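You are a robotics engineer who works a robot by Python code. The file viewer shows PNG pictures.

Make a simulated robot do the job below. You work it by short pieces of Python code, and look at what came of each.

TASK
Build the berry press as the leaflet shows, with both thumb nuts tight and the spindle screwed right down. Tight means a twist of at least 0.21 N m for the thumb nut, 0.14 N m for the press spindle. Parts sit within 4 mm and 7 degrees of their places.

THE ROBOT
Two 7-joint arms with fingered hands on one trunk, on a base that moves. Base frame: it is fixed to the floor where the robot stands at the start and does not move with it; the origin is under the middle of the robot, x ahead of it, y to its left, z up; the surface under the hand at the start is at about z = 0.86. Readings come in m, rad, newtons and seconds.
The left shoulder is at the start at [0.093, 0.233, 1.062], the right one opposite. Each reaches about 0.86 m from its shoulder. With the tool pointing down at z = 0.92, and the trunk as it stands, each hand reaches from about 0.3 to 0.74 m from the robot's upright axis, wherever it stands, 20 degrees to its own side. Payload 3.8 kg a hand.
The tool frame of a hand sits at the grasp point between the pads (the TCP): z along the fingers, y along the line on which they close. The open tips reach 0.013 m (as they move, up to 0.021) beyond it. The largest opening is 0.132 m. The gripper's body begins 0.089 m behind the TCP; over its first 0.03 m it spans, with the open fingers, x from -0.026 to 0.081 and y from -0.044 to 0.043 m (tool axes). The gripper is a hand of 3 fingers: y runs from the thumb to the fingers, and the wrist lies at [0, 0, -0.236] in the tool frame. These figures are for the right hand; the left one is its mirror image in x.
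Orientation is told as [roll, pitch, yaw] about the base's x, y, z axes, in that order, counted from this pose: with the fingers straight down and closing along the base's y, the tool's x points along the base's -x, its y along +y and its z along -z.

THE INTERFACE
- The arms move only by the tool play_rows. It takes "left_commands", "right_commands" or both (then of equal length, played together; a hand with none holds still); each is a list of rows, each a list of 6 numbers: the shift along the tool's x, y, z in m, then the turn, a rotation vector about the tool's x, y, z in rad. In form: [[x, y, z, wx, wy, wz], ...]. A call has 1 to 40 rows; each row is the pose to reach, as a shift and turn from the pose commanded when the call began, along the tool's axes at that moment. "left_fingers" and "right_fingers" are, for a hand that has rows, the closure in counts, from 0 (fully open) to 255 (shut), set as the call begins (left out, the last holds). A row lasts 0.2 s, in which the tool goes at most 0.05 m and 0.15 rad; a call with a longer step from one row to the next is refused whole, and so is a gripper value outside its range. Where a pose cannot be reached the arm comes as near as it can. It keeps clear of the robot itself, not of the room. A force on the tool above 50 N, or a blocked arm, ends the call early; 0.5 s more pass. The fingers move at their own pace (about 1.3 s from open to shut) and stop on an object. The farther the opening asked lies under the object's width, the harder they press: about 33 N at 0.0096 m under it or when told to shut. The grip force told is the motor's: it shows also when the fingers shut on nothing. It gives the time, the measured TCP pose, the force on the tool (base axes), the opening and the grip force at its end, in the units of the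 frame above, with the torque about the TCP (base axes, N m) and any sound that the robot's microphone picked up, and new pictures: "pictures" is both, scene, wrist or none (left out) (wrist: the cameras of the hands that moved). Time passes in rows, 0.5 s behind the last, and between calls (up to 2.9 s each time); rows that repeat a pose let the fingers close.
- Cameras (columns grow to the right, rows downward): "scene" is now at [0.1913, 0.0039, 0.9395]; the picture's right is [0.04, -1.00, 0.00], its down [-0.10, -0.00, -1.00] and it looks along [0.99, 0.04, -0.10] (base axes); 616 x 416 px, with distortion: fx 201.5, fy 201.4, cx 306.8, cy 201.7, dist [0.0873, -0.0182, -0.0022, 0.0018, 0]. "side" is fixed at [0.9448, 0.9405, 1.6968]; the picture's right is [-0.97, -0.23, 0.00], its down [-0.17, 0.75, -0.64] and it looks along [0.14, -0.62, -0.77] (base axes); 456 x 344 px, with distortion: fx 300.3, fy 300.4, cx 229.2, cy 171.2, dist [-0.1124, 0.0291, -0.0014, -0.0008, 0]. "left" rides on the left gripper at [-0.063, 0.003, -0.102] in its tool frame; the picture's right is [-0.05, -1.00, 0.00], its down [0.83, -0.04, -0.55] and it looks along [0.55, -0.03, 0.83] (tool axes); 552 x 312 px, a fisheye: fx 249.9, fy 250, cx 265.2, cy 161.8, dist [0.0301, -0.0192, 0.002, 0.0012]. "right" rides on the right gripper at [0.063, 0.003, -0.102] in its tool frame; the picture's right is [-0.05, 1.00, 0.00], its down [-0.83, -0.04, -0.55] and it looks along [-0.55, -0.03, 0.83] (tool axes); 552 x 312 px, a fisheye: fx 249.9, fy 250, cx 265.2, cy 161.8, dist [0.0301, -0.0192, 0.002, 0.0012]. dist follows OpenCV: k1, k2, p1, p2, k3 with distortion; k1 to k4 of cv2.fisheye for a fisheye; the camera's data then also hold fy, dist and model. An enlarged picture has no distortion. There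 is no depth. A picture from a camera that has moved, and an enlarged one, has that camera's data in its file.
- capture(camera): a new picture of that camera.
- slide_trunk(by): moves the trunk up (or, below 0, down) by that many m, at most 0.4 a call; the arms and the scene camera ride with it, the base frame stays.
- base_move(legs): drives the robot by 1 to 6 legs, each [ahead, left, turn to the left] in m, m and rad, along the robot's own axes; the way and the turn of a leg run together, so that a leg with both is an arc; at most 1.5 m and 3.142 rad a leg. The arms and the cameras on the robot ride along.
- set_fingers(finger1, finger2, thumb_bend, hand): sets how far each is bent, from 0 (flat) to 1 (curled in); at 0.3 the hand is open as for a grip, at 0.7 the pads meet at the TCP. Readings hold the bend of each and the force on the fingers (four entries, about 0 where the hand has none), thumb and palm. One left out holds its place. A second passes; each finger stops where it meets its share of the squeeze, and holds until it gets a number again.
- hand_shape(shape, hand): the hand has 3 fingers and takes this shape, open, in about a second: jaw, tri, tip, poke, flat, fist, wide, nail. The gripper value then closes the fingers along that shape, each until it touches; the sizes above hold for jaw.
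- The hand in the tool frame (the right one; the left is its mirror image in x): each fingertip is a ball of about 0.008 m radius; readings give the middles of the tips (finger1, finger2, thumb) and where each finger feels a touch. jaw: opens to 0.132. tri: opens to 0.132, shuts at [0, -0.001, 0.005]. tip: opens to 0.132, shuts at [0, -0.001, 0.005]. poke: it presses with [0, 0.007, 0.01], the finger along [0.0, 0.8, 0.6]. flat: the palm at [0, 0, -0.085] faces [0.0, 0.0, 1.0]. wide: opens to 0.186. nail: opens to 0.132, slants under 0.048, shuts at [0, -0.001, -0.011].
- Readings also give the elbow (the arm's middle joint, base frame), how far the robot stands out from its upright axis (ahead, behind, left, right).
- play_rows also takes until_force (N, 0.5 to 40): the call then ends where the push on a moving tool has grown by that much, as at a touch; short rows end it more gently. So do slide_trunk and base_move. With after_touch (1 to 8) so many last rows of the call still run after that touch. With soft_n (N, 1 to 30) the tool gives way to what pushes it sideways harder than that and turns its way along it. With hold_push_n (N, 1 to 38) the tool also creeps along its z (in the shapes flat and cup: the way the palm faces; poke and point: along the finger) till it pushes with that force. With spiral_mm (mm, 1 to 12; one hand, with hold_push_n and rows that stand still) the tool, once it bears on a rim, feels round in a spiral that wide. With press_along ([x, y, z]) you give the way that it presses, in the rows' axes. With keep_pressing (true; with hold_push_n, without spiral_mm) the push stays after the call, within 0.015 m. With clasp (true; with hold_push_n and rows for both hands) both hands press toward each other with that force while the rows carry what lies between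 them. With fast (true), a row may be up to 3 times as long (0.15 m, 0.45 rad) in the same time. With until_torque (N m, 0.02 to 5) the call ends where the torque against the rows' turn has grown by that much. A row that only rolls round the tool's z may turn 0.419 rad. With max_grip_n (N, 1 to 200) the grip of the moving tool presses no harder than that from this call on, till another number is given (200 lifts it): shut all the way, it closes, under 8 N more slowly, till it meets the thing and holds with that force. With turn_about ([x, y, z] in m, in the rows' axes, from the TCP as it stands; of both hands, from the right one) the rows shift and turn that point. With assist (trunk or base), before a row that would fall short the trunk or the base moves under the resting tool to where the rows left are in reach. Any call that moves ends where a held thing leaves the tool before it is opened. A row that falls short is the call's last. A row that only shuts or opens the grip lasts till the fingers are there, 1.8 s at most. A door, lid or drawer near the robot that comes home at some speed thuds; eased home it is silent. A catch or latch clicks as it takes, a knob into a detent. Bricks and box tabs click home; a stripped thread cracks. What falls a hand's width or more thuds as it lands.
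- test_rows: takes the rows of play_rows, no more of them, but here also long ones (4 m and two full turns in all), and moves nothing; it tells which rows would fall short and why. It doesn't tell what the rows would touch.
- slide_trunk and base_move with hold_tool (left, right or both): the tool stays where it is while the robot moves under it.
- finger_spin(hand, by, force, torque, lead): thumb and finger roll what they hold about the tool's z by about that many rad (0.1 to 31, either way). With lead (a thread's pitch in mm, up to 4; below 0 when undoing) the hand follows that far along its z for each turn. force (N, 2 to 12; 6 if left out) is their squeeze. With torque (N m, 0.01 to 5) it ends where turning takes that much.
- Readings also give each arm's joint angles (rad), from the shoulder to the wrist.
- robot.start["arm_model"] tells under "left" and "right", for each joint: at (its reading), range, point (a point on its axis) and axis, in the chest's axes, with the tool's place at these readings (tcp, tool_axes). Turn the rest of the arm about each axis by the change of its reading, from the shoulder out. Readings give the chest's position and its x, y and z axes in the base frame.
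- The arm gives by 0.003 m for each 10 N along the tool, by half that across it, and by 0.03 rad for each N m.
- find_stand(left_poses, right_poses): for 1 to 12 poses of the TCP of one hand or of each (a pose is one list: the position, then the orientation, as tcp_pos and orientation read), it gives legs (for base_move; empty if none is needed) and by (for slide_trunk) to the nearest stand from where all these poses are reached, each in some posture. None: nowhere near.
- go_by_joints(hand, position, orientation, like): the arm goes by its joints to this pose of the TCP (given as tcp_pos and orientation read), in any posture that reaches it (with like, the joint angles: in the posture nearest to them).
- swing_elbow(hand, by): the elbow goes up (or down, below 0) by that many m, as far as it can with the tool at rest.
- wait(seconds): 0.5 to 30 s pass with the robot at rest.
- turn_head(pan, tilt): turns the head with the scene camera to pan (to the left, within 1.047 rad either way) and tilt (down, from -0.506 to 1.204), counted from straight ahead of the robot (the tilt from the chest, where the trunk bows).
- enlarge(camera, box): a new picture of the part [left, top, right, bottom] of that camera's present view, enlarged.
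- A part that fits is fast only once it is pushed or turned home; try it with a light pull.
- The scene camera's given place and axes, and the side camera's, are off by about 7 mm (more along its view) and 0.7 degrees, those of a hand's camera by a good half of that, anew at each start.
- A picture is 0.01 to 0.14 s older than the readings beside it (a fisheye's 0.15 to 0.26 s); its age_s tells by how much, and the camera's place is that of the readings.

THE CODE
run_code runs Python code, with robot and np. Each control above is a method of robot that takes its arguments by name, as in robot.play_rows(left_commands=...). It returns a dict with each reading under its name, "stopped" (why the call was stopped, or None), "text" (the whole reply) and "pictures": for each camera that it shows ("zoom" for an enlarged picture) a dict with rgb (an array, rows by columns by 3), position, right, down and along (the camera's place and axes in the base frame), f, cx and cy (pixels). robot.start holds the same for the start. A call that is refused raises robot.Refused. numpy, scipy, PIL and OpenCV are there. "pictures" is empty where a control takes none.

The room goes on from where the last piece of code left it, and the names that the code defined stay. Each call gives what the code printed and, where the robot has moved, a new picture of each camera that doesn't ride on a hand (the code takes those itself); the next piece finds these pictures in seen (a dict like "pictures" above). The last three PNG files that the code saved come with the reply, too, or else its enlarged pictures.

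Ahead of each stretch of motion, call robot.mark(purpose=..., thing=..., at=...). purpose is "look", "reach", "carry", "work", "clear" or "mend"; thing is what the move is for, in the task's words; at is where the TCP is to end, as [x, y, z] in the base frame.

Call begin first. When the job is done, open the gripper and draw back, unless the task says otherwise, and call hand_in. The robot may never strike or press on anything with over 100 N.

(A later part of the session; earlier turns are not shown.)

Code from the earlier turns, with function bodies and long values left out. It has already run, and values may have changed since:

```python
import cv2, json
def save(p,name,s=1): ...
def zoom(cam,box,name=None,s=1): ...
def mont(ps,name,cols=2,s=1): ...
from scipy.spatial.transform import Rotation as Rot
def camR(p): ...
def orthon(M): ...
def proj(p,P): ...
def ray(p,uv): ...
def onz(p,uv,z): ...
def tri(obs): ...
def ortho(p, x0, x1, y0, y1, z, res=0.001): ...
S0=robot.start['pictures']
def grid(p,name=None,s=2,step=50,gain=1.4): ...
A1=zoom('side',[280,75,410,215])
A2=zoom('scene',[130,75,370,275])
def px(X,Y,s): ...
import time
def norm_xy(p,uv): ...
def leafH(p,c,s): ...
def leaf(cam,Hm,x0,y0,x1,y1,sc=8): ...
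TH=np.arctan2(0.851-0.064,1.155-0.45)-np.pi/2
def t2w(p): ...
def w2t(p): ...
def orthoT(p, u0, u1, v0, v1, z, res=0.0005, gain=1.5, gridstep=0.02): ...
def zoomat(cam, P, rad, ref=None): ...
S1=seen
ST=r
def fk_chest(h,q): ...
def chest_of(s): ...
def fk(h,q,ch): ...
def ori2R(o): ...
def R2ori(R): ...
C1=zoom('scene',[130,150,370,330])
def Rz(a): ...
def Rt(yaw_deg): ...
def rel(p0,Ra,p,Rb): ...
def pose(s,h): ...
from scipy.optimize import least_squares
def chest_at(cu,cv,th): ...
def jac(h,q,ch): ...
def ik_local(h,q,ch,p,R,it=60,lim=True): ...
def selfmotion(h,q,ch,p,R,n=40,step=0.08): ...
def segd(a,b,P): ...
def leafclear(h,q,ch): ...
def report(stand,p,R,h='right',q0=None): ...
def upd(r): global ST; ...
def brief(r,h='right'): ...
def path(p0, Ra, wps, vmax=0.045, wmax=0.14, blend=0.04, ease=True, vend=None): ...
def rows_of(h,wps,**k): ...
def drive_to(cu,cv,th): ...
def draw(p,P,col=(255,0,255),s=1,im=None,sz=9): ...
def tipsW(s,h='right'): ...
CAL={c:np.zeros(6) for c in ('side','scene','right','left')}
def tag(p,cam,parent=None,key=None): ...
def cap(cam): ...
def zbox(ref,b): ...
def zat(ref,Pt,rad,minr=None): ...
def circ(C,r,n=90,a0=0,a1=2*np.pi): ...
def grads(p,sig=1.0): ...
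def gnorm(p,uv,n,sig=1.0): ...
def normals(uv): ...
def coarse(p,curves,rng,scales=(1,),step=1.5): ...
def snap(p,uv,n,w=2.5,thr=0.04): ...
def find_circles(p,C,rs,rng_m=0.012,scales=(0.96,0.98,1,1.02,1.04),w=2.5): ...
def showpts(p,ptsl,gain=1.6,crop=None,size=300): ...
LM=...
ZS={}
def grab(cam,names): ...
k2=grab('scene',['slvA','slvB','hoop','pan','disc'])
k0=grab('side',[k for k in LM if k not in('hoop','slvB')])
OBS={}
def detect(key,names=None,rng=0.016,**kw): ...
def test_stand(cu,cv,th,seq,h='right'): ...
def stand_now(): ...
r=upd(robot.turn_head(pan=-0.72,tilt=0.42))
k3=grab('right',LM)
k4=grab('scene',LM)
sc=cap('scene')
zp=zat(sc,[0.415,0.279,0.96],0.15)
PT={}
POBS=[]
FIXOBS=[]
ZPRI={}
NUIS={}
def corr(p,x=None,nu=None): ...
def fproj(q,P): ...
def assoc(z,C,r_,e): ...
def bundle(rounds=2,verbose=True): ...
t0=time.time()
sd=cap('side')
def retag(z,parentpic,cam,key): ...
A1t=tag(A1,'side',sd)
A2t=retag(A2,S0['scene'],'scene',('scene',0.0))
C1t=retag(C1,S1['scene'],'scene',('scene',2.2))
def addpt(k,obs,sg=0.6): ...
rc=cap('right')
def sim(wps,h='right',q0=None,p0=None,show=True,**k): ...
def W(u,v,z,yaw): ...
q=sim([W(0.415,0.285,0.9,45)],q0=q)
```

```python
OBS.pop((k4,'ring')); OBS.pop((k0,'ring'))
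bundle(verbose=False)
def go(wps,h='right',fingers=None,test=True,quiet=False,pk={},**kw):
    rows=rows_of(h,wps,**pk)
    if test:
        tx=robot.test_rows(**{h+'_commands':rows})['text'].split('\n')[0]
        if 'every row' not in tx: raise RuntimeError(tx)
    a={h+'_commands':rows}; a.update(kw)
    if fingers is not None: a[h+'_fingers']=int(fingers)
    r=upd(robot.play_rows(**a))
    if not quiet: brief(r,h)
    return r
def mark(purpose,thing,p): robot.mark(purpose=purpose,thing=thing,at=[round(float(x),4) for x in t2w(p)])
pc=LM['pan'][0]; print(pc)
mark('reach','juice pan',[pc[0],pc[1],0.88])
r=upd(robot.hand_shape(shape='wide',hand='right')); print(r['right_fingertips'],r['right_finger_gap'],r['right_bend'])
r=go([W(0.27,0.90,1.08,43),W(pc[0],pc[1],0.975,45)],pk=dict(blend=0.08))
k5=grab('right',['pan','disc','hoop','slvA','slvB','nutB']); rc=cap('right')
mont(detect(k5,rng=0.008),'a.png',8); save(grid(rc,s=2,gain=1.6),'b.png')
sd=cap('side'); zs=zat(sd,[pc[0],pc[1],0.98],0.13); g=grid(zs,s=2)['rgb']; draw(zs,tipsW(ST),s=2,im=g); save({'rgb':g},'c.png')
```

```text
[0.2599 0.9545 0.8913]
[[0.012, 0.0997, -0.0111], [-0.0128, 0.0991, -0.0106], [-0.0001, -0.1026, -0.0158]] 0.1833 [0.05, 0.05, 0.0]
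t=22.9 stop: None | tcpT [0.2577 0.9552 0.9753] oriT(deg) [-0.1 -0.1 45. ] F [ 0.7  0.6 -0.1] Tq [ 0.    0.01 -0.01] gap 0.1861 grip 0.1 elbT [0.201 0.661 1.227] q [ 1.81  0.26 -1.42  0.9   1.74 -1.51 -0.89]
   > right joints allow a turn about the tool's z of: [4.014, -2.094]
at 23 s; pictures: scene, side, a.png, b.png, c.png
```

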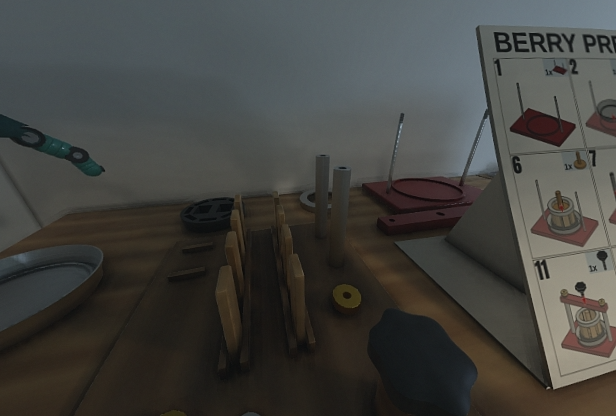

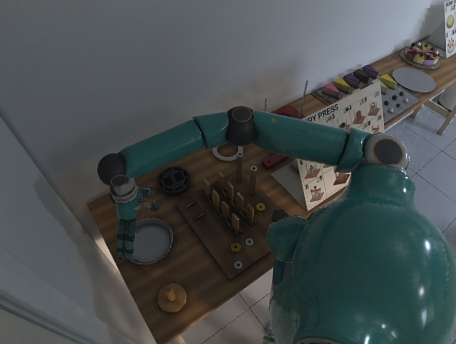

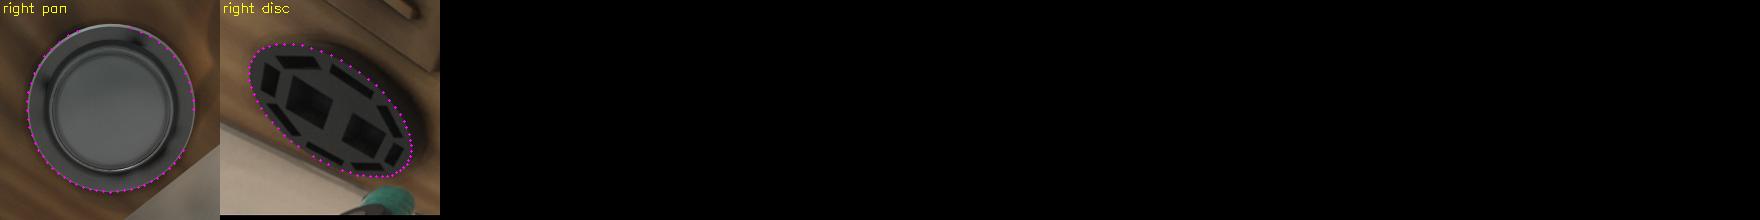

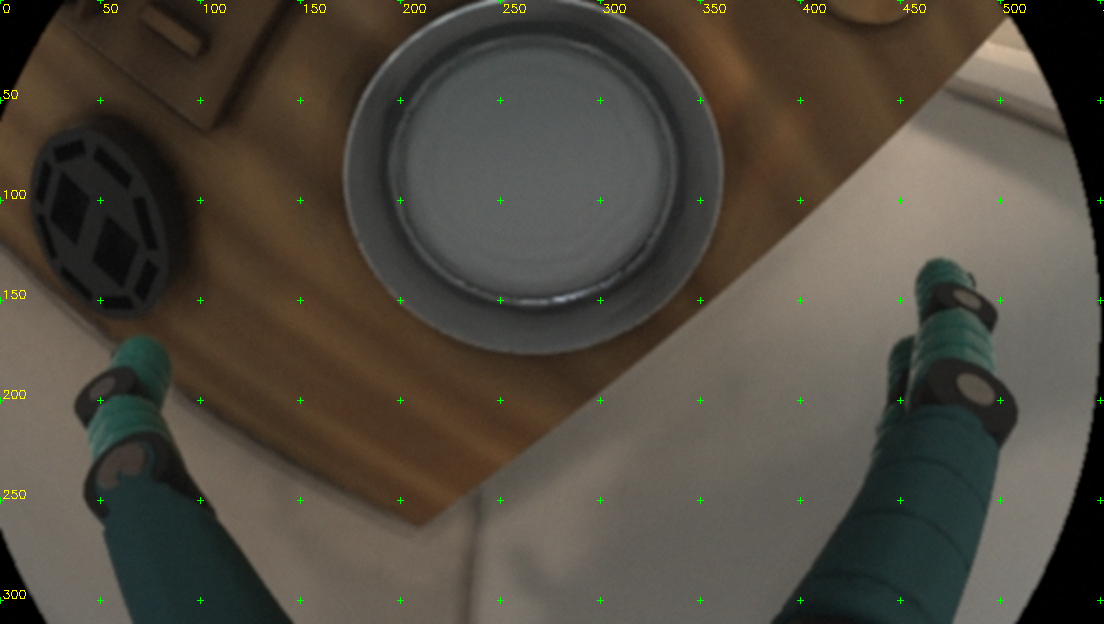

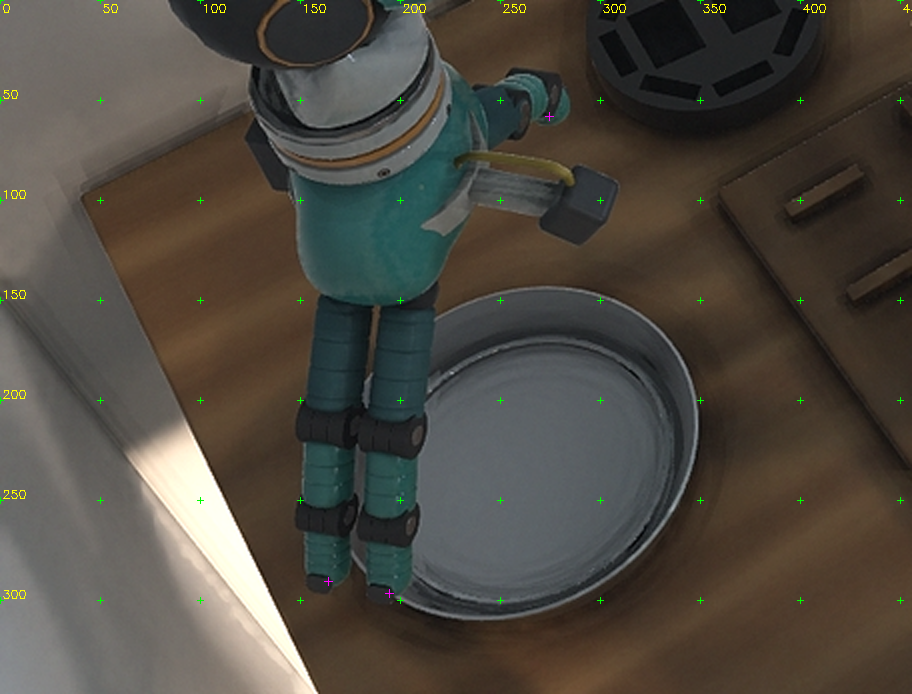

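```python
bundle()
def sphere_uv(p,P,r_,n=40):
    e=P-p['position']; e=e/np.linalg.norm(e); a=np.cross(e,[0.3,0.2,1]); a/=np.linalg.norm(a); b=np.cross(e,a)
    return proj(p,[P+r_*(np.cos(t)*a+np.sin(t)*b) for t in np.linspace(0,2*np.pi,n,endpoint=False)])
def tipview(ref,P,size=480,rad=0.02,rr=0.008):
    z=zat(ref,w2t(P),rad); z=corr(z); c=proj(z,P)[0]; hw=z['f']*rad/np.dot(P-z['position'],z['along'])*1.1; s=size/2/hw
    M=np.array([[s,0,size/2-s*c[0]],[0,s,size/2-s*c[1]]]); o=cv2.warpAffine(np.clip(z['rgb']*1.8,0,255).astype(np.uint8),M,(size,size),flags=cv2.INTER_CUBIC)
    for q in sphere_uv(z,P,rr): a=M@[q[0],q[1],1]; cv2.circle(o,(int(round(a[0])),int(round(a[1]))),1,(255,0,255),-1)
    return {'rgb':o,'M':M,'z':z,'P':P}
tw=tipsW(ST); sc=cap('scene')
TV=[tipview(sd,tw[0]),tipview(sd,tw[1]),tipview(sd,tw[2]),tipview(sc,tw[2]),tipview(rc,tw[0]),tipview(rc,tw[2])]
mont(TV,'a.png',3)
```

```text
side [-3.2 -3.8 -7.2 -3.8 -3.   3.4] +- [1.7 2.3 2.  1.5 1.7 1.5]
scene [  0.9   1.8   5.3  -4.9 -14.6  -0.6] +- [1.2 2.3 1.2 1.6 1.9 1.5]
right [-1.1  0.1  1.8  6.3 -4.5  3.6] +- [1.3 1.4 2.4 1.8 1.6 2. ]
barC [0.295  0.3563 0.884 ] [0.0067] +- [1.4 1.5 2.6]
barL [0.2941 0.4564 0.8841] [0.005] +- [1.3 1.4 2.5]
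disc [0.4238 0.7786 0.8849] [0.0585] +- [1.5 1.5 2.5]
hoop [0.4378 0.5383 0.8783] [0.0577 0.0409] +- [1.5 1.5 2.7]
nutA [0.0906 0.7519 0.8891] [0.0147 0.0043] +- [1.1 1.2 2.4]
nutB [0.1577 0.6047 0.8889] [0.0147 0.0042] +- [1.2 1.3 2.5]
pan [0.2607 0.9564 0.8897] [0.0772] +- [1.4 1.4 2.5]
ring [0.4147 0.2859 0.8901] [0.076  0.0709] +- [15.1 29.4 36.7]
slvA [0.2226 0.5907 1.009 ] [0.01   0.0046] +- [1.2 1.3 2.5]
slvB [0.2928 0.5913 1.009 ] [0.01   0.0047] +- [1.2 1.3 2.5]
washA [0.0457 0.7756 0.8769] [0.0119 0.0045] +- [1.1 1.2 2.4]
washB [0.0849 0.705  0.8767] [0.0119 0.0045] +- [1.1 1.2 2.4]
lf_TL [0.2131 0.4782 1.1314] +- [1.4 2.4 2.8]
lf_TR [0.204  0.0582 1.1297] +- [1.4 2.2 2.6]
rodL [0.4169 0.385  1.0574] +- [2.1 2.  2.6]
rodLb [0.419  0.3819 0.8821] +- [3.7 3.1 3.3]
rodR [0.4143 0.1842 1.0576] +- [1.4 2.3 2.7]
rodRb [0.4143 0.1837 0.8833] +- [1.4 2.3 2.7]
nuis {('right', 16.1): [-0.2, -0.6, 0.7, 1.7, -0.1, 0.7], ('right', 19.4): [0.5, 0.4, -0.4, -0.9, 0.3, 0.8], ('right', 22.9): [-0.3, 0.1, -0.2, -0.3, -0.5, -1.3], ('scene', 0.0): [0.1, -0.0, -0.0, -0.3, 0.6, 0.0], ('scene', 2.2): [-0.0, -0.0, -0.0, 0.7, 0.0, 0.4], ('scene', 16.1): [-0.2, -0.1, 0.0, -0.0, -1.2, 0.1], ('scene', 19.4): [0.1, 0.2, 0.1, -0.5, 0.2, -0.5]}
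bad [((('right', 16.1), 'hoop', 0), 0.51), ((('side', 0), 'lf_TR', 0), 0.99), ((('scene', 0.0), 'lf_TR', 0), 0.8), ((('scene', 0.0), 'lf_TL', 0), 1.06), ((('scene', 2.2), 'lf_TL', 0), 0.95), ((('scene', 0.0), 'rodR', 0), 0.54), ((('side', 0), 'rodRb', 0), 0.71), ((('scene', 2.2), 'rodRb', 0), 0.68)]
at 23 s; pictures: a.png
```

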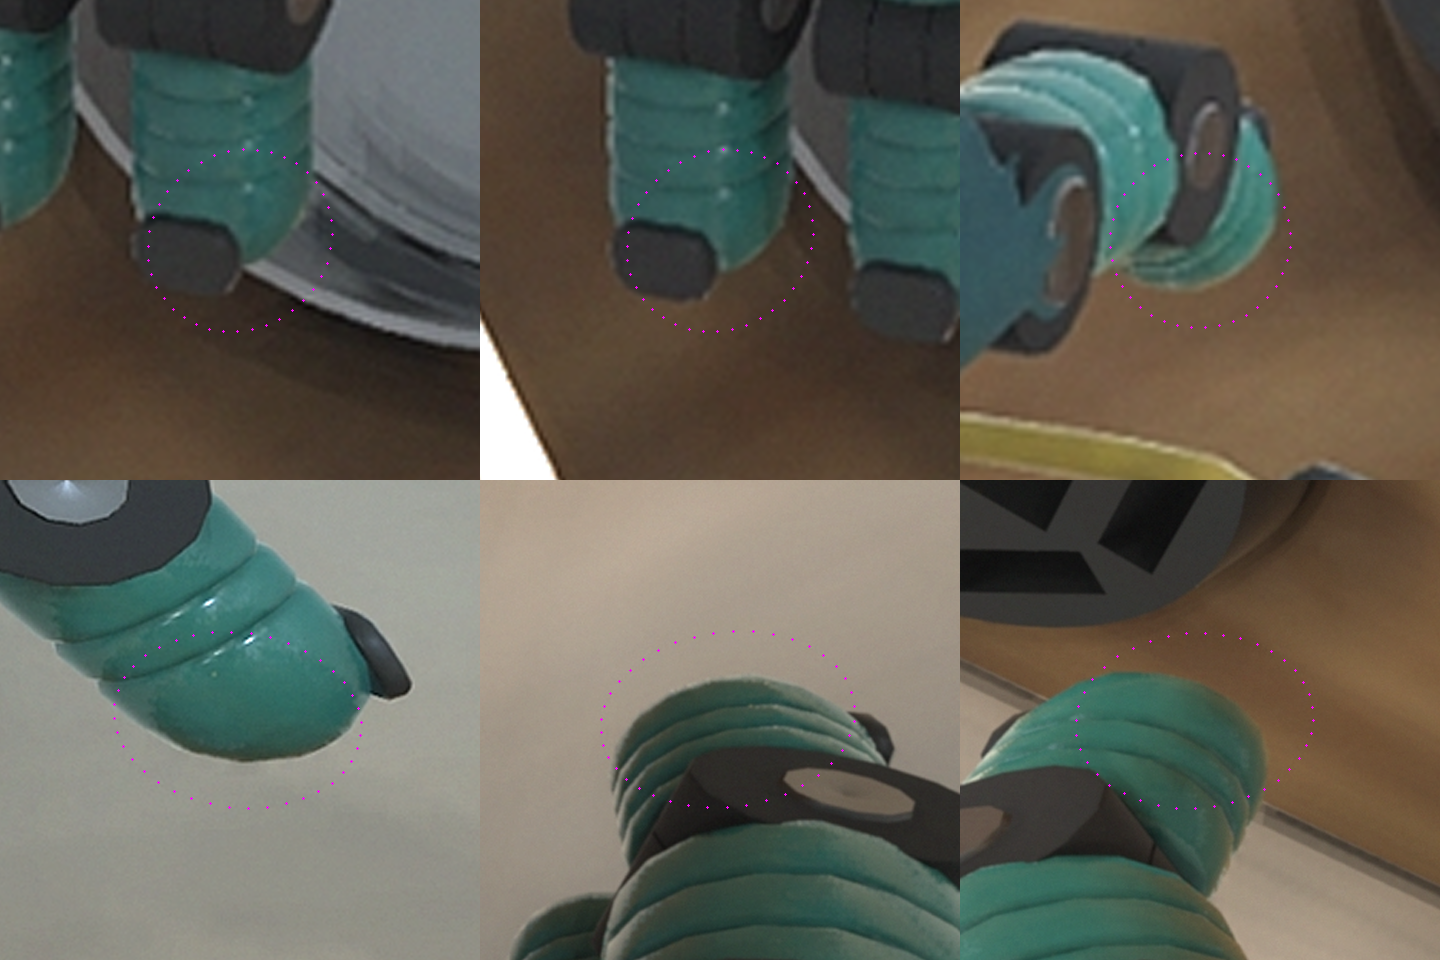

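```python
def addtip(tv,xy,sg=0.0007):
    M=tv['M']; uv=np.linalg.solve(M[:,:2],np.array(xy,float)-M[:,2]); FIXOBS.append((tv['z'],tv['P'],uv,sg))
for tv,xy in zip(TV,[(222,178),(219,183),(228,201),(246,193),(257,286),(190,280)]): addtip(tv,xy)
bundle()
pc=LM['pan'][0]
def overlay(z,curves,s=2,gain=1.7):
    g=grid(z,s=s,gain=gain,step=1000)['rgb']; q=corr(z)
    for c in curves:
        for uv in proj(q,c):
            if np.all(np.abs(uv)<1e4): cv2.circle(g,(int(round((uv[0]+.5)*s-.5)),int(round((uv[1]+.5)*s-.5))),1,(255,0,255),-1)
    return {'rgb':g}
zt=0.860
cv=[circ(pc,0.0772),circ([pc[0],pc[1],zt],0.069),circ([pc[0],pc[1],zt+0.006],0.061)]
dc=LM['disc'][0]; cd=[circ(dc,0.0585),circ([dc[0],dc[1],zt],0.0585)]
mont([overlay(ZS[k2]['pan'],cv,1.6),overlay(ZS[k5]['pan'],cv,1.6),overlay(ZS[k2]['disc'],cd,1.6),overlay(ZS[k4]['disc'],cd,1.6)],'a.png',2)
```

```text
side [-2.4  1.5 -4.3 -2.7 -3.6  2.1] +- [1.2 1.2 0.9 1.4 1.4 1.1]
scene [  0.5   6.2   5.1  -5.  -15.7  -1.2] +- [0.6 0.6 0.5 1.5 1.4 1.4]
right [ 0.7 -3.5  4.8  6.1 -4.5  1.8] +- [0.5 0.5 0.5 1.6 1.4 1.5]
barC [0.2935 0.3574 0.8801] [0.0067] +- [0.9 0.8 0.9]
barL [0.2925 0.4575 0.8802] [0.005] +- [0.7 0.7 0.8]
disc [0.4215 0.7795 0.8809] [0.0585] +- [0.6 0.4 0.6]
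hoop [0.4358 0.5396 0.8746] [0.0577 0.0409] +- [0.9 0.7 1. ]
nutA [0.0887 0.7525 0.885 ] [0.0147 0.0043] +- [0.4 0.4 0.7]
nutB [0.156  0.6055 0.885 ] [0.0147 0.0042] +- [0.6 0.5 0.7]
pan [0.2583 0.9568 0.8857] [0.0771] +- [0.4 0.3 0.5]
ring [0.4128 0.2882 0.8874] [0.0758 0.0707] +- [15.2 29.3 36.6]
slvA [0.2208 0.5918 1.0049] [0.01   0.0046] +- [0.5 0.5 0.5]
slvB [0.2909 0.5924 1.0049] [0.01   0.0047] +- [0.5 0.5 0.5]
washA [0.0438 0.776  0.8728] [0.0119 0.0045] +- [0.4 0.4 0.7]
washB [0.0831 0.7055 0.8726] [0.0118 0.0045] +- [0.5 0.4 0.7]
lf_TL [0.2117 0.4789 1.1269] +- [1.  1.5 1.3]
lf_TR [0.2033 0.0587 1.1253] +- [1.2 1.4 1. ]
rodL [0.4153 0.3864 1.0534] +- [1.7 1.4 0.9]
rodLb [0.4176 0.383  0.8781] +- [3.5 2.8 2.3]
rodR [0.4136 0.185  1.0532] +- [1.3 1.4 1.2]
rodRb [0.4134 0.1843 0.8791] +- [1.2 1.5 1.2]
nuis {('right', 16.1): [-0.3, -0.5, 0.7, 1.8, -0.3, 0.8], ('right', 19.4): [0.6, 0.4, -0.5, -0.7, 0.3, 0.8], ('right', 22.9): [-0.3, 0.0, -0.2, -0.6, -0.4, -1.5], ('scene', 0.0): [0.1, -0.0, -0.0, -0.4, 0.6, 0.0], ('scene', 2.2): [-0.0, -0.0, -0.0, 0.8, -0.1, 0.3], ('scene', 16.1): [-0.4, -0.1, -0.3, -0.3, -1.9, 0.2], ('scene', 19.4): [0.2, 0.3, 0.3, -0.4, 0.4, -0.8], ('scene', 22.9): [0.1, -0.0, 0.1, 0.1, 0.6, 0.2]}
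bad [((('side', 0), 'lf_TR', 0), 0.89), ((('scene', 0.0), 'lf_TR', 0), 0.75), ((('scene', 0.0), 'lf_TL', 0), 1.07), ((('scene', 2.2), 'lf_TL', 0), 0.92), ((('scene', 0.0), 'rodR', 0), 0.56), ((('side', 0), 'rodRb', 0), 0.75), ((('scene', 2.2), 'rodRb', 0), 0.61), ((('side', 0), 'fix', 0), 1.0), ((('side', 0), 'fix', 0), 0.73), ((('side', 0), 'fix', 0), 0.5), ((('right', 22.9), 'fix', 0), 0.57)]
at 23 s; pictures: a.png
```

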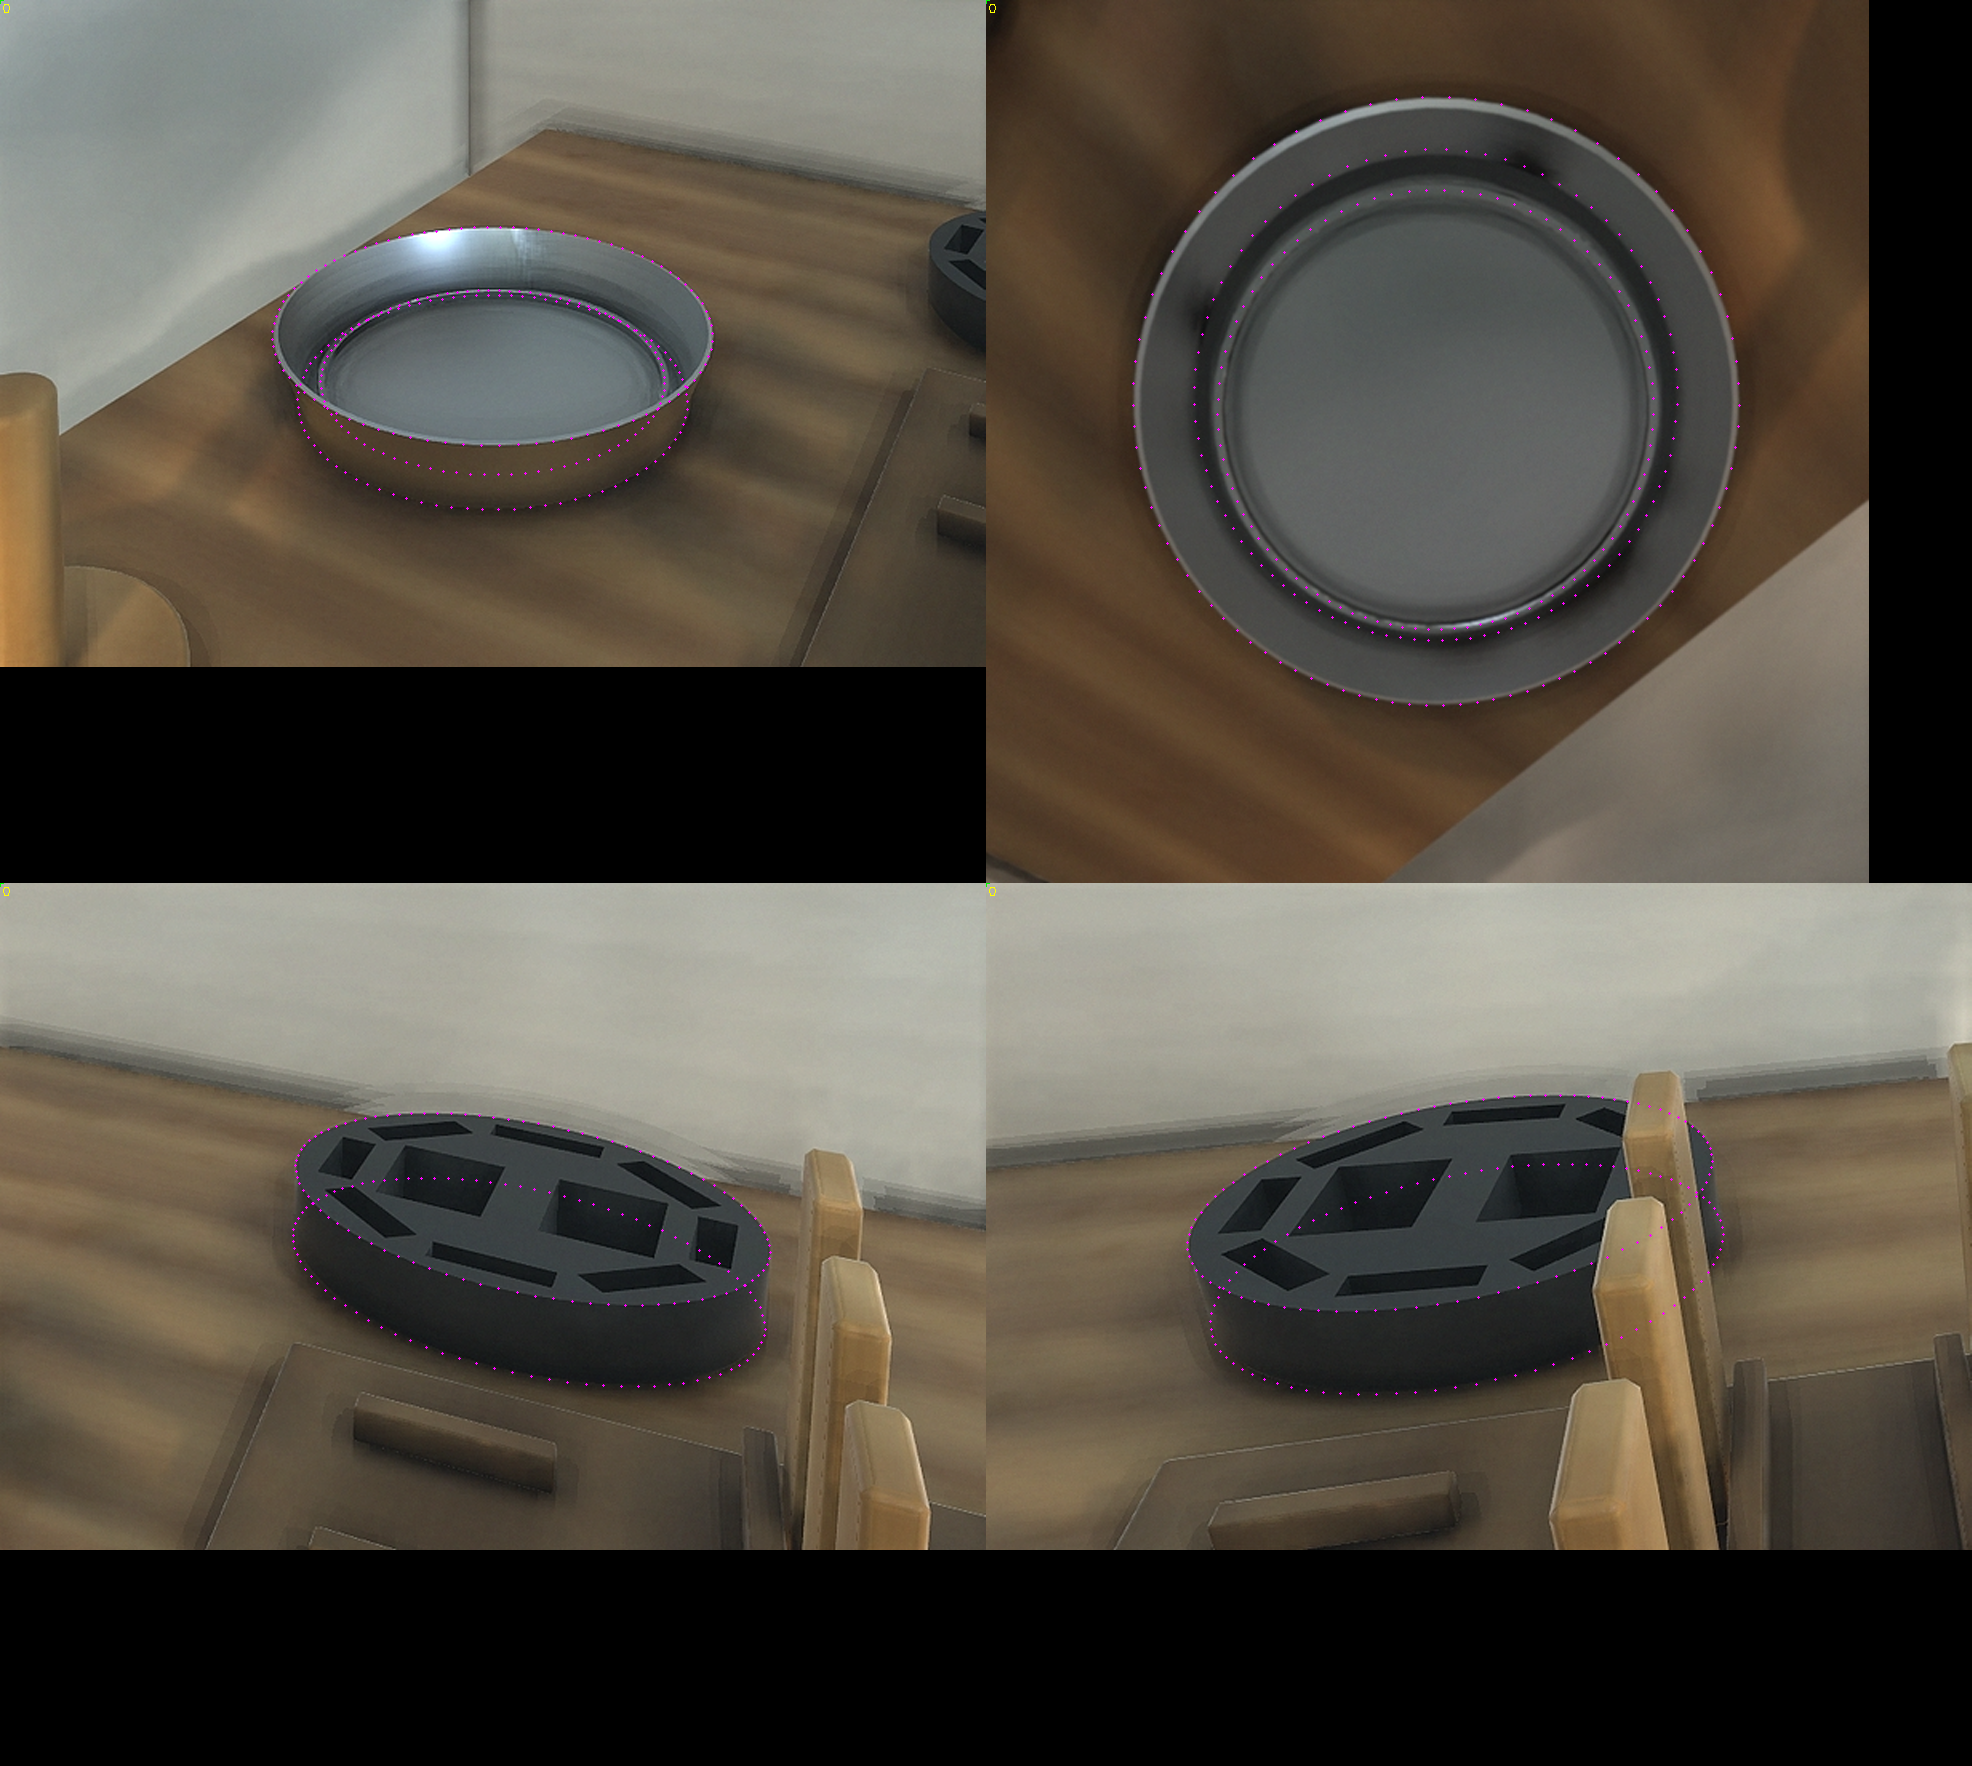

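```python
pc=LM['pan'][0]
r=go([W(pc[0],pc[1],0.878,45)],fingers=12,max_grip_n=14)
def grip(val,h='right',n=1,quiet=False,**kw):
    a={h+'_commands':[[0.0]*6]*n,h+'_fingers':int(val)}; a.update(kw); r=upd(robot.play_rows(**a))
    if not quiet: brief(r,h); print('   tips',r[h+'_fingertips'],'ff',r[h+'_finger forces'],'bend',r[h+'_bend'])
    return r
print(r['right_fingertips'])
r=grip(120,max_grip_n=14)
rc=cap('right'); sc=cap('scene'); sd=cap('side')
mont([grid(rc,s=1.5,gain=1.6),grid(zat(sc,[pc[0]+0.05,pc[1]-0.05,0.9],0.06),s=1.3)],'a.png',2)
```

```text
t=24.2 stop: None | tcpT [0.2589 0.9555 0.877 ] oriT(deg) [ 0.1 -0.1 45. ] F [-0.2  0.1  0.4] Tq [-0.02 -0.03  0.02] gap 0.1768 grip 0.1 elbT [0.196 0.672 1.173] q [ 1.68  0.18 -1.5   0.84  1.68 -1.36 -0.91]
   > right joints allow a turn about the tool's z of: [3.84, -2.094]
[[0.0121, 0.0972, -0.0089], [-0.0118, 0.0969, -0.0086], [-0.0002, -0.0958, -0.0099]]
t=26.6 stop: None | tcpT [0.2585 0.9558 0.8786] oriT(deg) [ 0.1 -0.1 45. ] F [-0.1 -0.1  0. ] Tq [0.   0.03 0.  ] gap 0.0974 grip 0.0 elbT [0.194 0.671 1.173] q [ 1.68  0.18 -1.5   0.84  1.68 -1.36 -0.91]
   > right joints allow a turn about the tool's z of: [3.84, -2.094]
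   tips [[0.0119, 0.0567, 0.0063], [-0.0126, 0.0563, 0.0055], [0.0003, -0.0578, 0.0047]] ff [0.1, 0.1, 0.1, 0.0, 0.0, 0.1] bend [0.4, 0.41, 0.41]
at 27 s; pictures: scene, side, a.png
```

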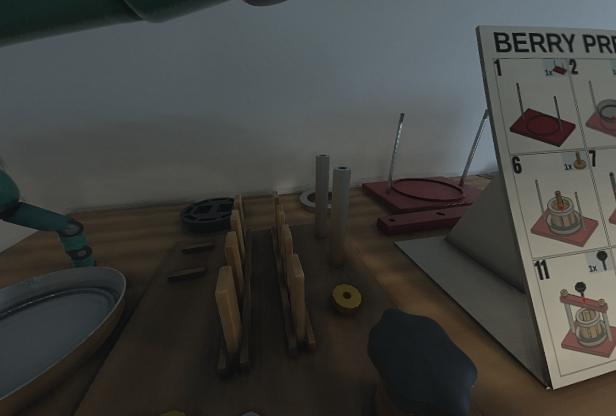

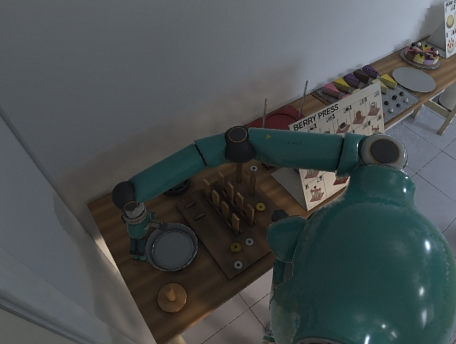

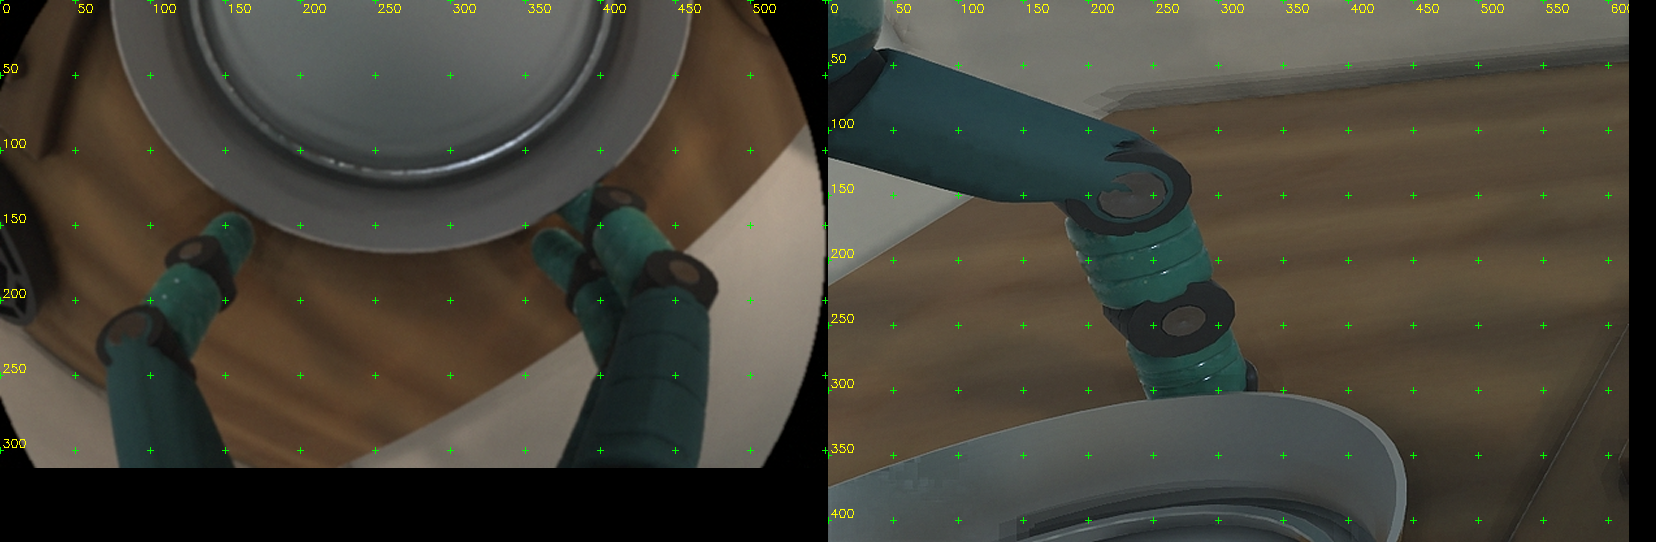

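```python
print(r['text'])
zs=zat(sd,[0.2,0.9,0.88],0.15)
g=[0.205,0.905,0.8857]
e=find_circles(zs,g,[0.0771],rng_m=0.03,scales=(1,))
def fit_c(obs,C,r_,free=(0,1),fr=False):
    C=np.array(C,float)
    for rd in range(3):
        A=[(corr(z),e)+assoc(z,C,r_,e)+(np.linalg.norm(t2w(C)-z['pos0'])/z['f'],) for z,e in obs if len(e)>5]
        def f(x):
            c=C.copy(); c[list(free)]=x[:len(free)]; rr=x[-1] if fr else r_
            return np.concatenate([((fproj(q,t2w(c+rr*d))-e)*n).sum(1)*s*1000 for q,e,d,n,s in A])
        o=least_squares(f,np.r_[C[list(free)],[r_] if fr else []],loss='cauchy',f_scale=0.3,x_scale=0.001)
        C[list(free)]=o.x[:len(free)]
        if fr: r_=o.x[-1]
    return C,r_,float(np.median(np.abs(o.fun)))
C,_,res=fit_c([(zs,e[0])],g,0.0771); print(C,res)
zr=zbox(rc,[60,0,480,200]); zc_=zbox(sc,[0,240,160,400])
cv=[circ(C,0.0771),circ([C[0],C[1],0.86],0.069)]
mont([overlay(zs,cv,1.6),overlay(zr,cv,1.6),overlay(zc_,cv,1.4)],'a.png',2)
```

```text
time: 26.6
left_tcp_pos: [0.909, 0.9456, 0.3619]
left_orientation: [-0.002, -0.002, -0.256]
left_force: [0.1, 0.8, -0.7]
left_mean force: [0.01, 0.08, -0.05]
left_ft_torque: [0.0, 0.01, -0.01]
left_finger_gap: 0.0544
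left_gripper_force: 0.1
left_shape: jaw
left_bend: [0.53, 0.53, 0.54]
left_finger forces: [0.1, 0.0, 0.0, 0.1, 0.1, 0.1]
left_fingertips: [[-0.012, 0.0344, 0.0049], [0.012, 0.0349, 0.0054], [0.0002, -0.0361, 0.0041]]
left_joint angles: [-0.063, 0.346, -0.628, 0.843, -2.801, 0.503, -1.196]
left_elbow: [0.808, 1.0098, 0.8703]
right_tcp_pos: [1.2803, 0.6034, 0.8786]
right_orientation: [0.001, -0.001, 0.055]
right_force: [-0.1, 0.0, 0.0]
right_mean force: [0.0, 0.06, -0.1]
right_ft_torque: [0.02, 0.02, 0.0]
right_finger_gap: 0.0974
right_gripper_force: 0.0
right_shape: wide
right_bend: [0.4, 0.41, 0.41]
right_finger forces: [0.1, 0.1, 0.1, 0.0, 0.0, 0.1]
right_fingertips: [[0.0119, 0.0567, 0.0063], [-0.0126, 0.0563, 0.0055], [0.0003, -0.0578, 0.0047]]
right_joint angles: [1.677, 0.183, -1.503, 0.84, 1.676, -1.363, -0.906]
right_elbow: [1.0416, 0.4343, 1.1733]
right joints allow a turn about the tool's z of: [3.84, -2.094]
trunk travel left (down, up): [-0.48, 0.002]
robot x, y, heading: [0.7538, 0.6768, -0.261]
stands out: [0.578, 0.28, 0.407, 0.311]
chest position: [0.7384, 0.679, 1.1827]
chest axes: [[0.9588, -0.2536, -0.1283], [0.2557, 0.9668, 0.0], [0.1241, -0.0328, 0.9917]]
head pan, tilt: [-0.723, 0.421]
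[0.1995 0.9056 0.8857] 0.24859786443693552
at 27 s; pictures: a.png
```

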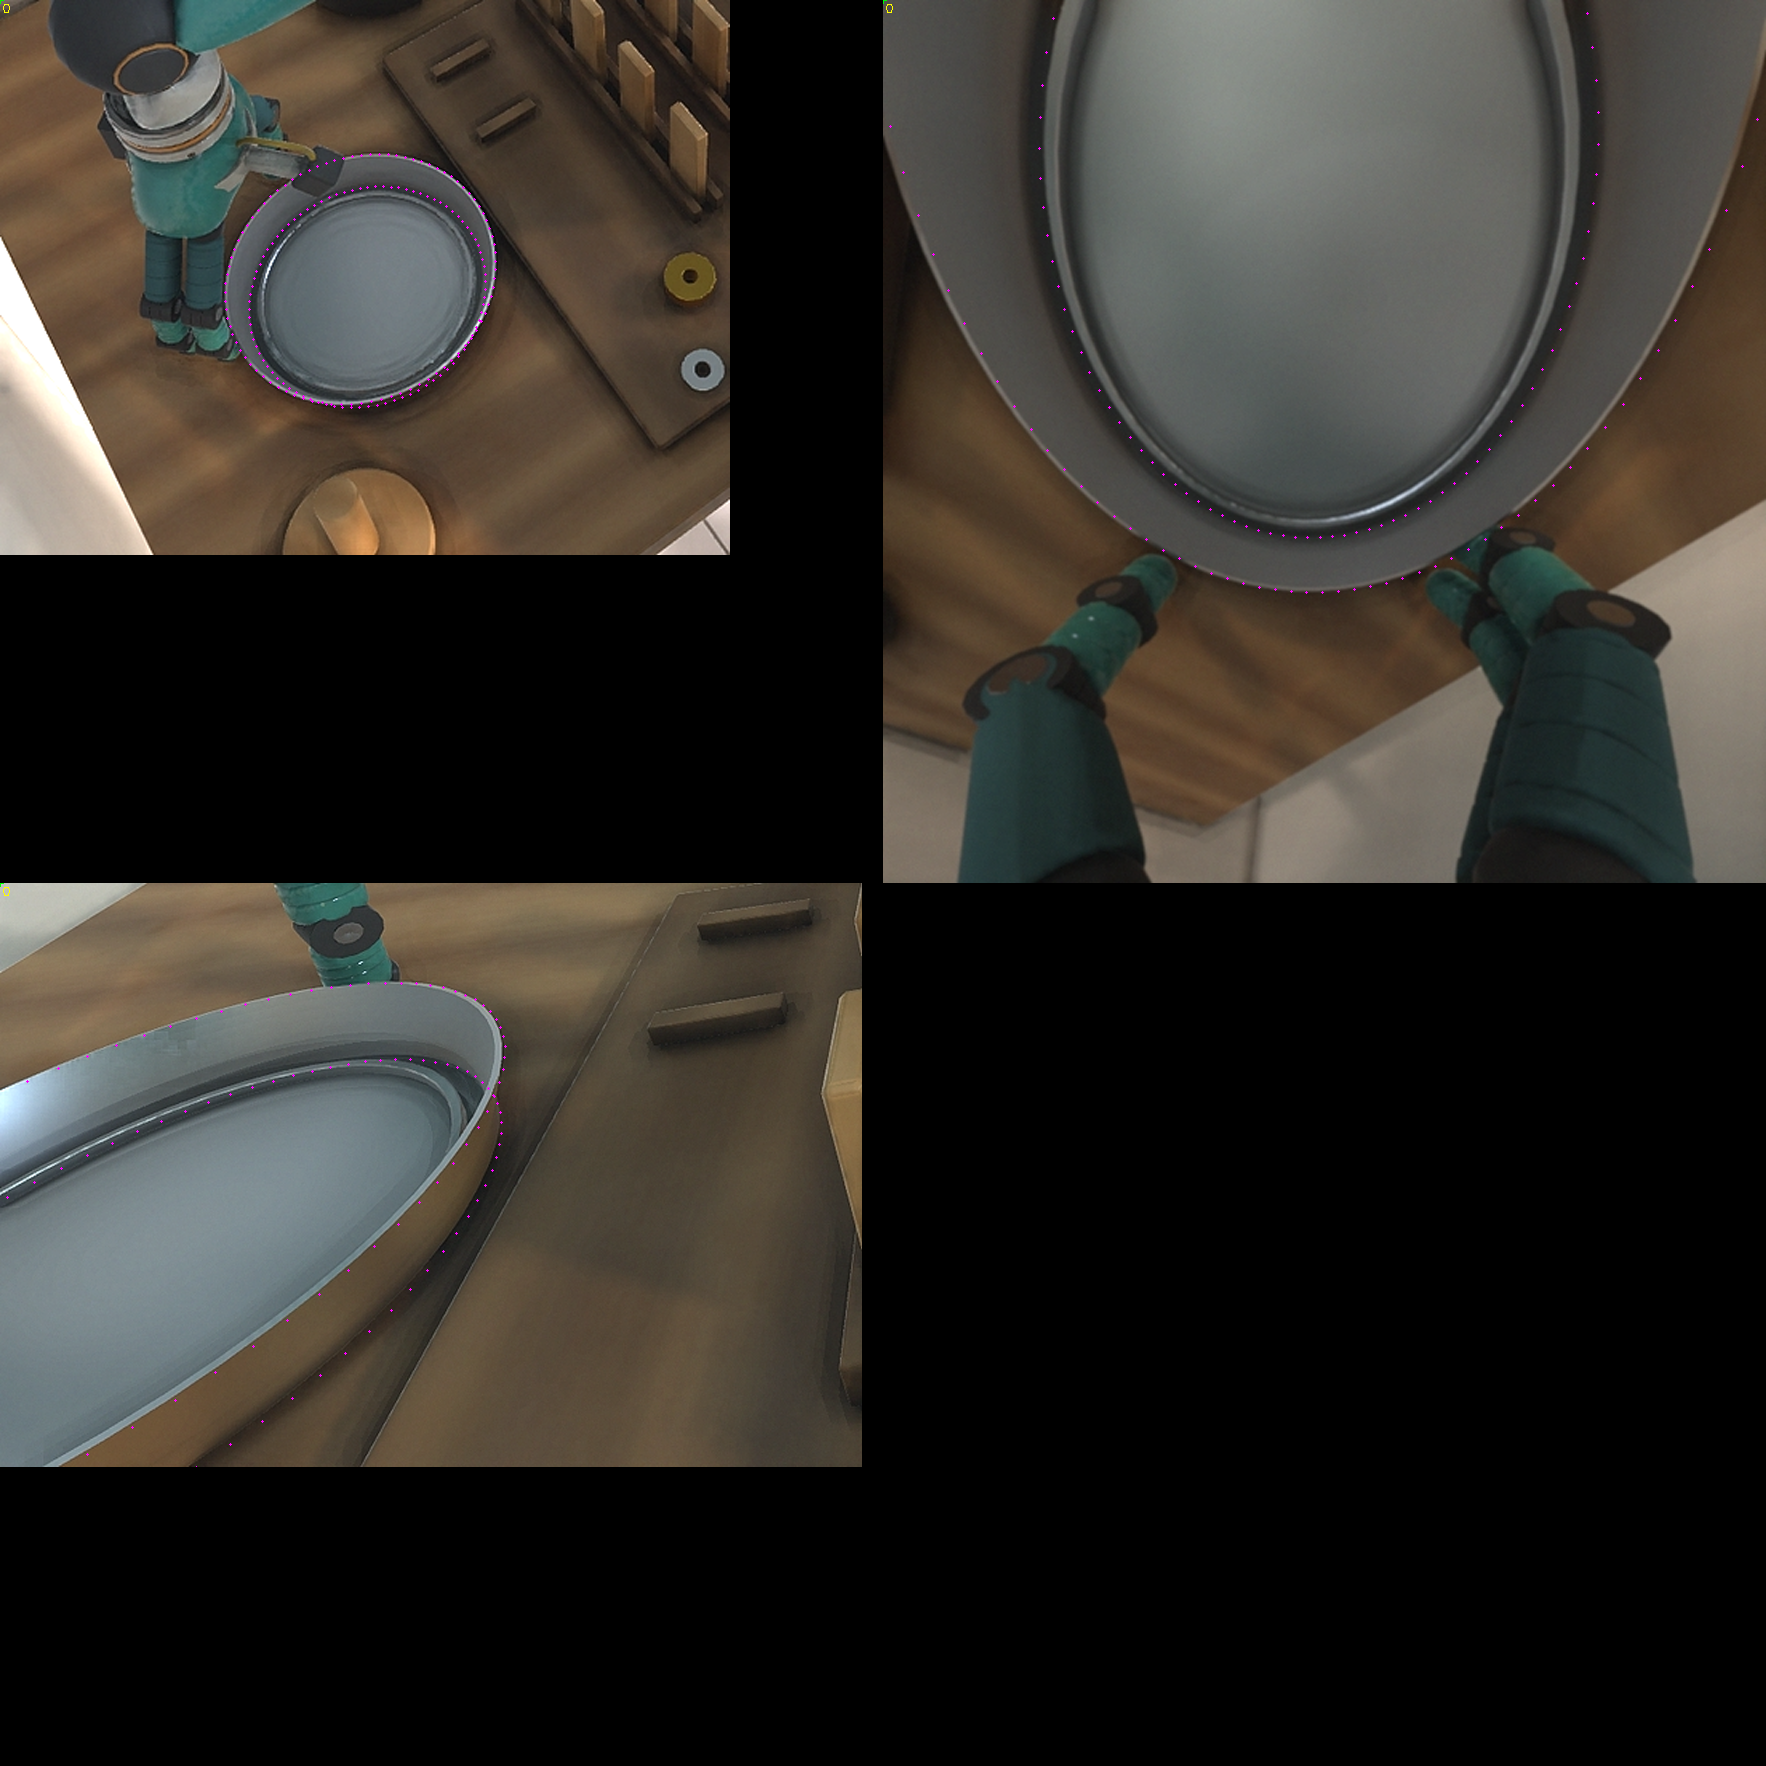

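```python
def cam_tool(p,h='right'):
    # the view expressed in the tool frame
    q=corr(p,nu=np.zeros(6)); P,R=pose(p['st'],h); q=dict(q); q['position']=R.T@(q['position']-P)
    for k in ('right','down','along'): q[k]=R.T@q[k]
    return q
def onx(q,uv,x):
    d=ray(q,uv); return q['position']+d*((x-q['position'][0])/d[:,0])[:,None]
qt=cam_tool(rc)
for n,(a,b,s,tip) in {'b0':((106,388),(117,468),2,[-0.104,-0.016]),'b.3':((267,418),(236,538),2.5,[-0.075,0.004]),'b.41':((190,251),(124,327),1.5,[-0.0578,0.0047])}.items():
    d=onx(qt,px(*a,s),0.0095)[0]; pp=onx(qt,px(*b,s),0.011)[0]
    print(n,'thumb DIP',d,'PIP',pp,'distal slant inward deg',np.degrees(np.arctan2(tip[0]-d[1],tip[1]-d[2])).round(1))
for n,(a,b,s,tip) in {'b0':((967,299),(975,386),2,[0.101,-0.012]),'b.3':((1074,330),(1130,449),2.5,[0.0746,0.005]),'b.41':((621,198),(686,271),1.5,[0.0567,0.006])}.items():
    d=onx(qt,px(*a,s),0.0215)[0]; pp=onx(qt,px(*b,s),0.023)[0]
    print(n,'f1 DIP',d,'PIP',pp,'distal slant inward deg',np.degrees(np.arctan2(-tip[0]+d[1],tip[1]-d[2])).round(1))
```

```text
b0 thumb DIP [ 0.0095 -0.0966 -0.0332] PIP [ 0.011  -0.0718 -0.0565] distal slant inward deg -23.2
b.3 thumb DIP [ 0.0095 -0.0745 -0.013 ] PIP [ 0.011  -0.06   -0.0459] distal slant inward deg -1.7
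b.41 thumb DIP [ 0.0095 -0.0621 -0.014 ] PIP [ 0.011  -0.0647 -0.0478] distal slant inward deg 12.9
b0 f1 DIP [ 0.0215  0.088  -0.031 ] PIP [ 0.023   0.0653 -0.0568] distal slant inward deg -34.4
b.3 f1 DIP [ 0.0215  0.068  -0.016 ] PIP [ 0.023   0.0556 -0.049 ] distal slant inward deg -17.5
b.41 f1 DIP [ 0.0215  0.06   -0.0161] PIP [ 0.023   0.0573 -0.0498] distal slant inward deg 8.6
at 27 s; pictures: none, as the robot has not moved
```

```python
lc=cap('left'); save(grid(lc,s=2.5,gain=2.0),'a.png')
```

```text
at 27 s; pictures: a.png
```

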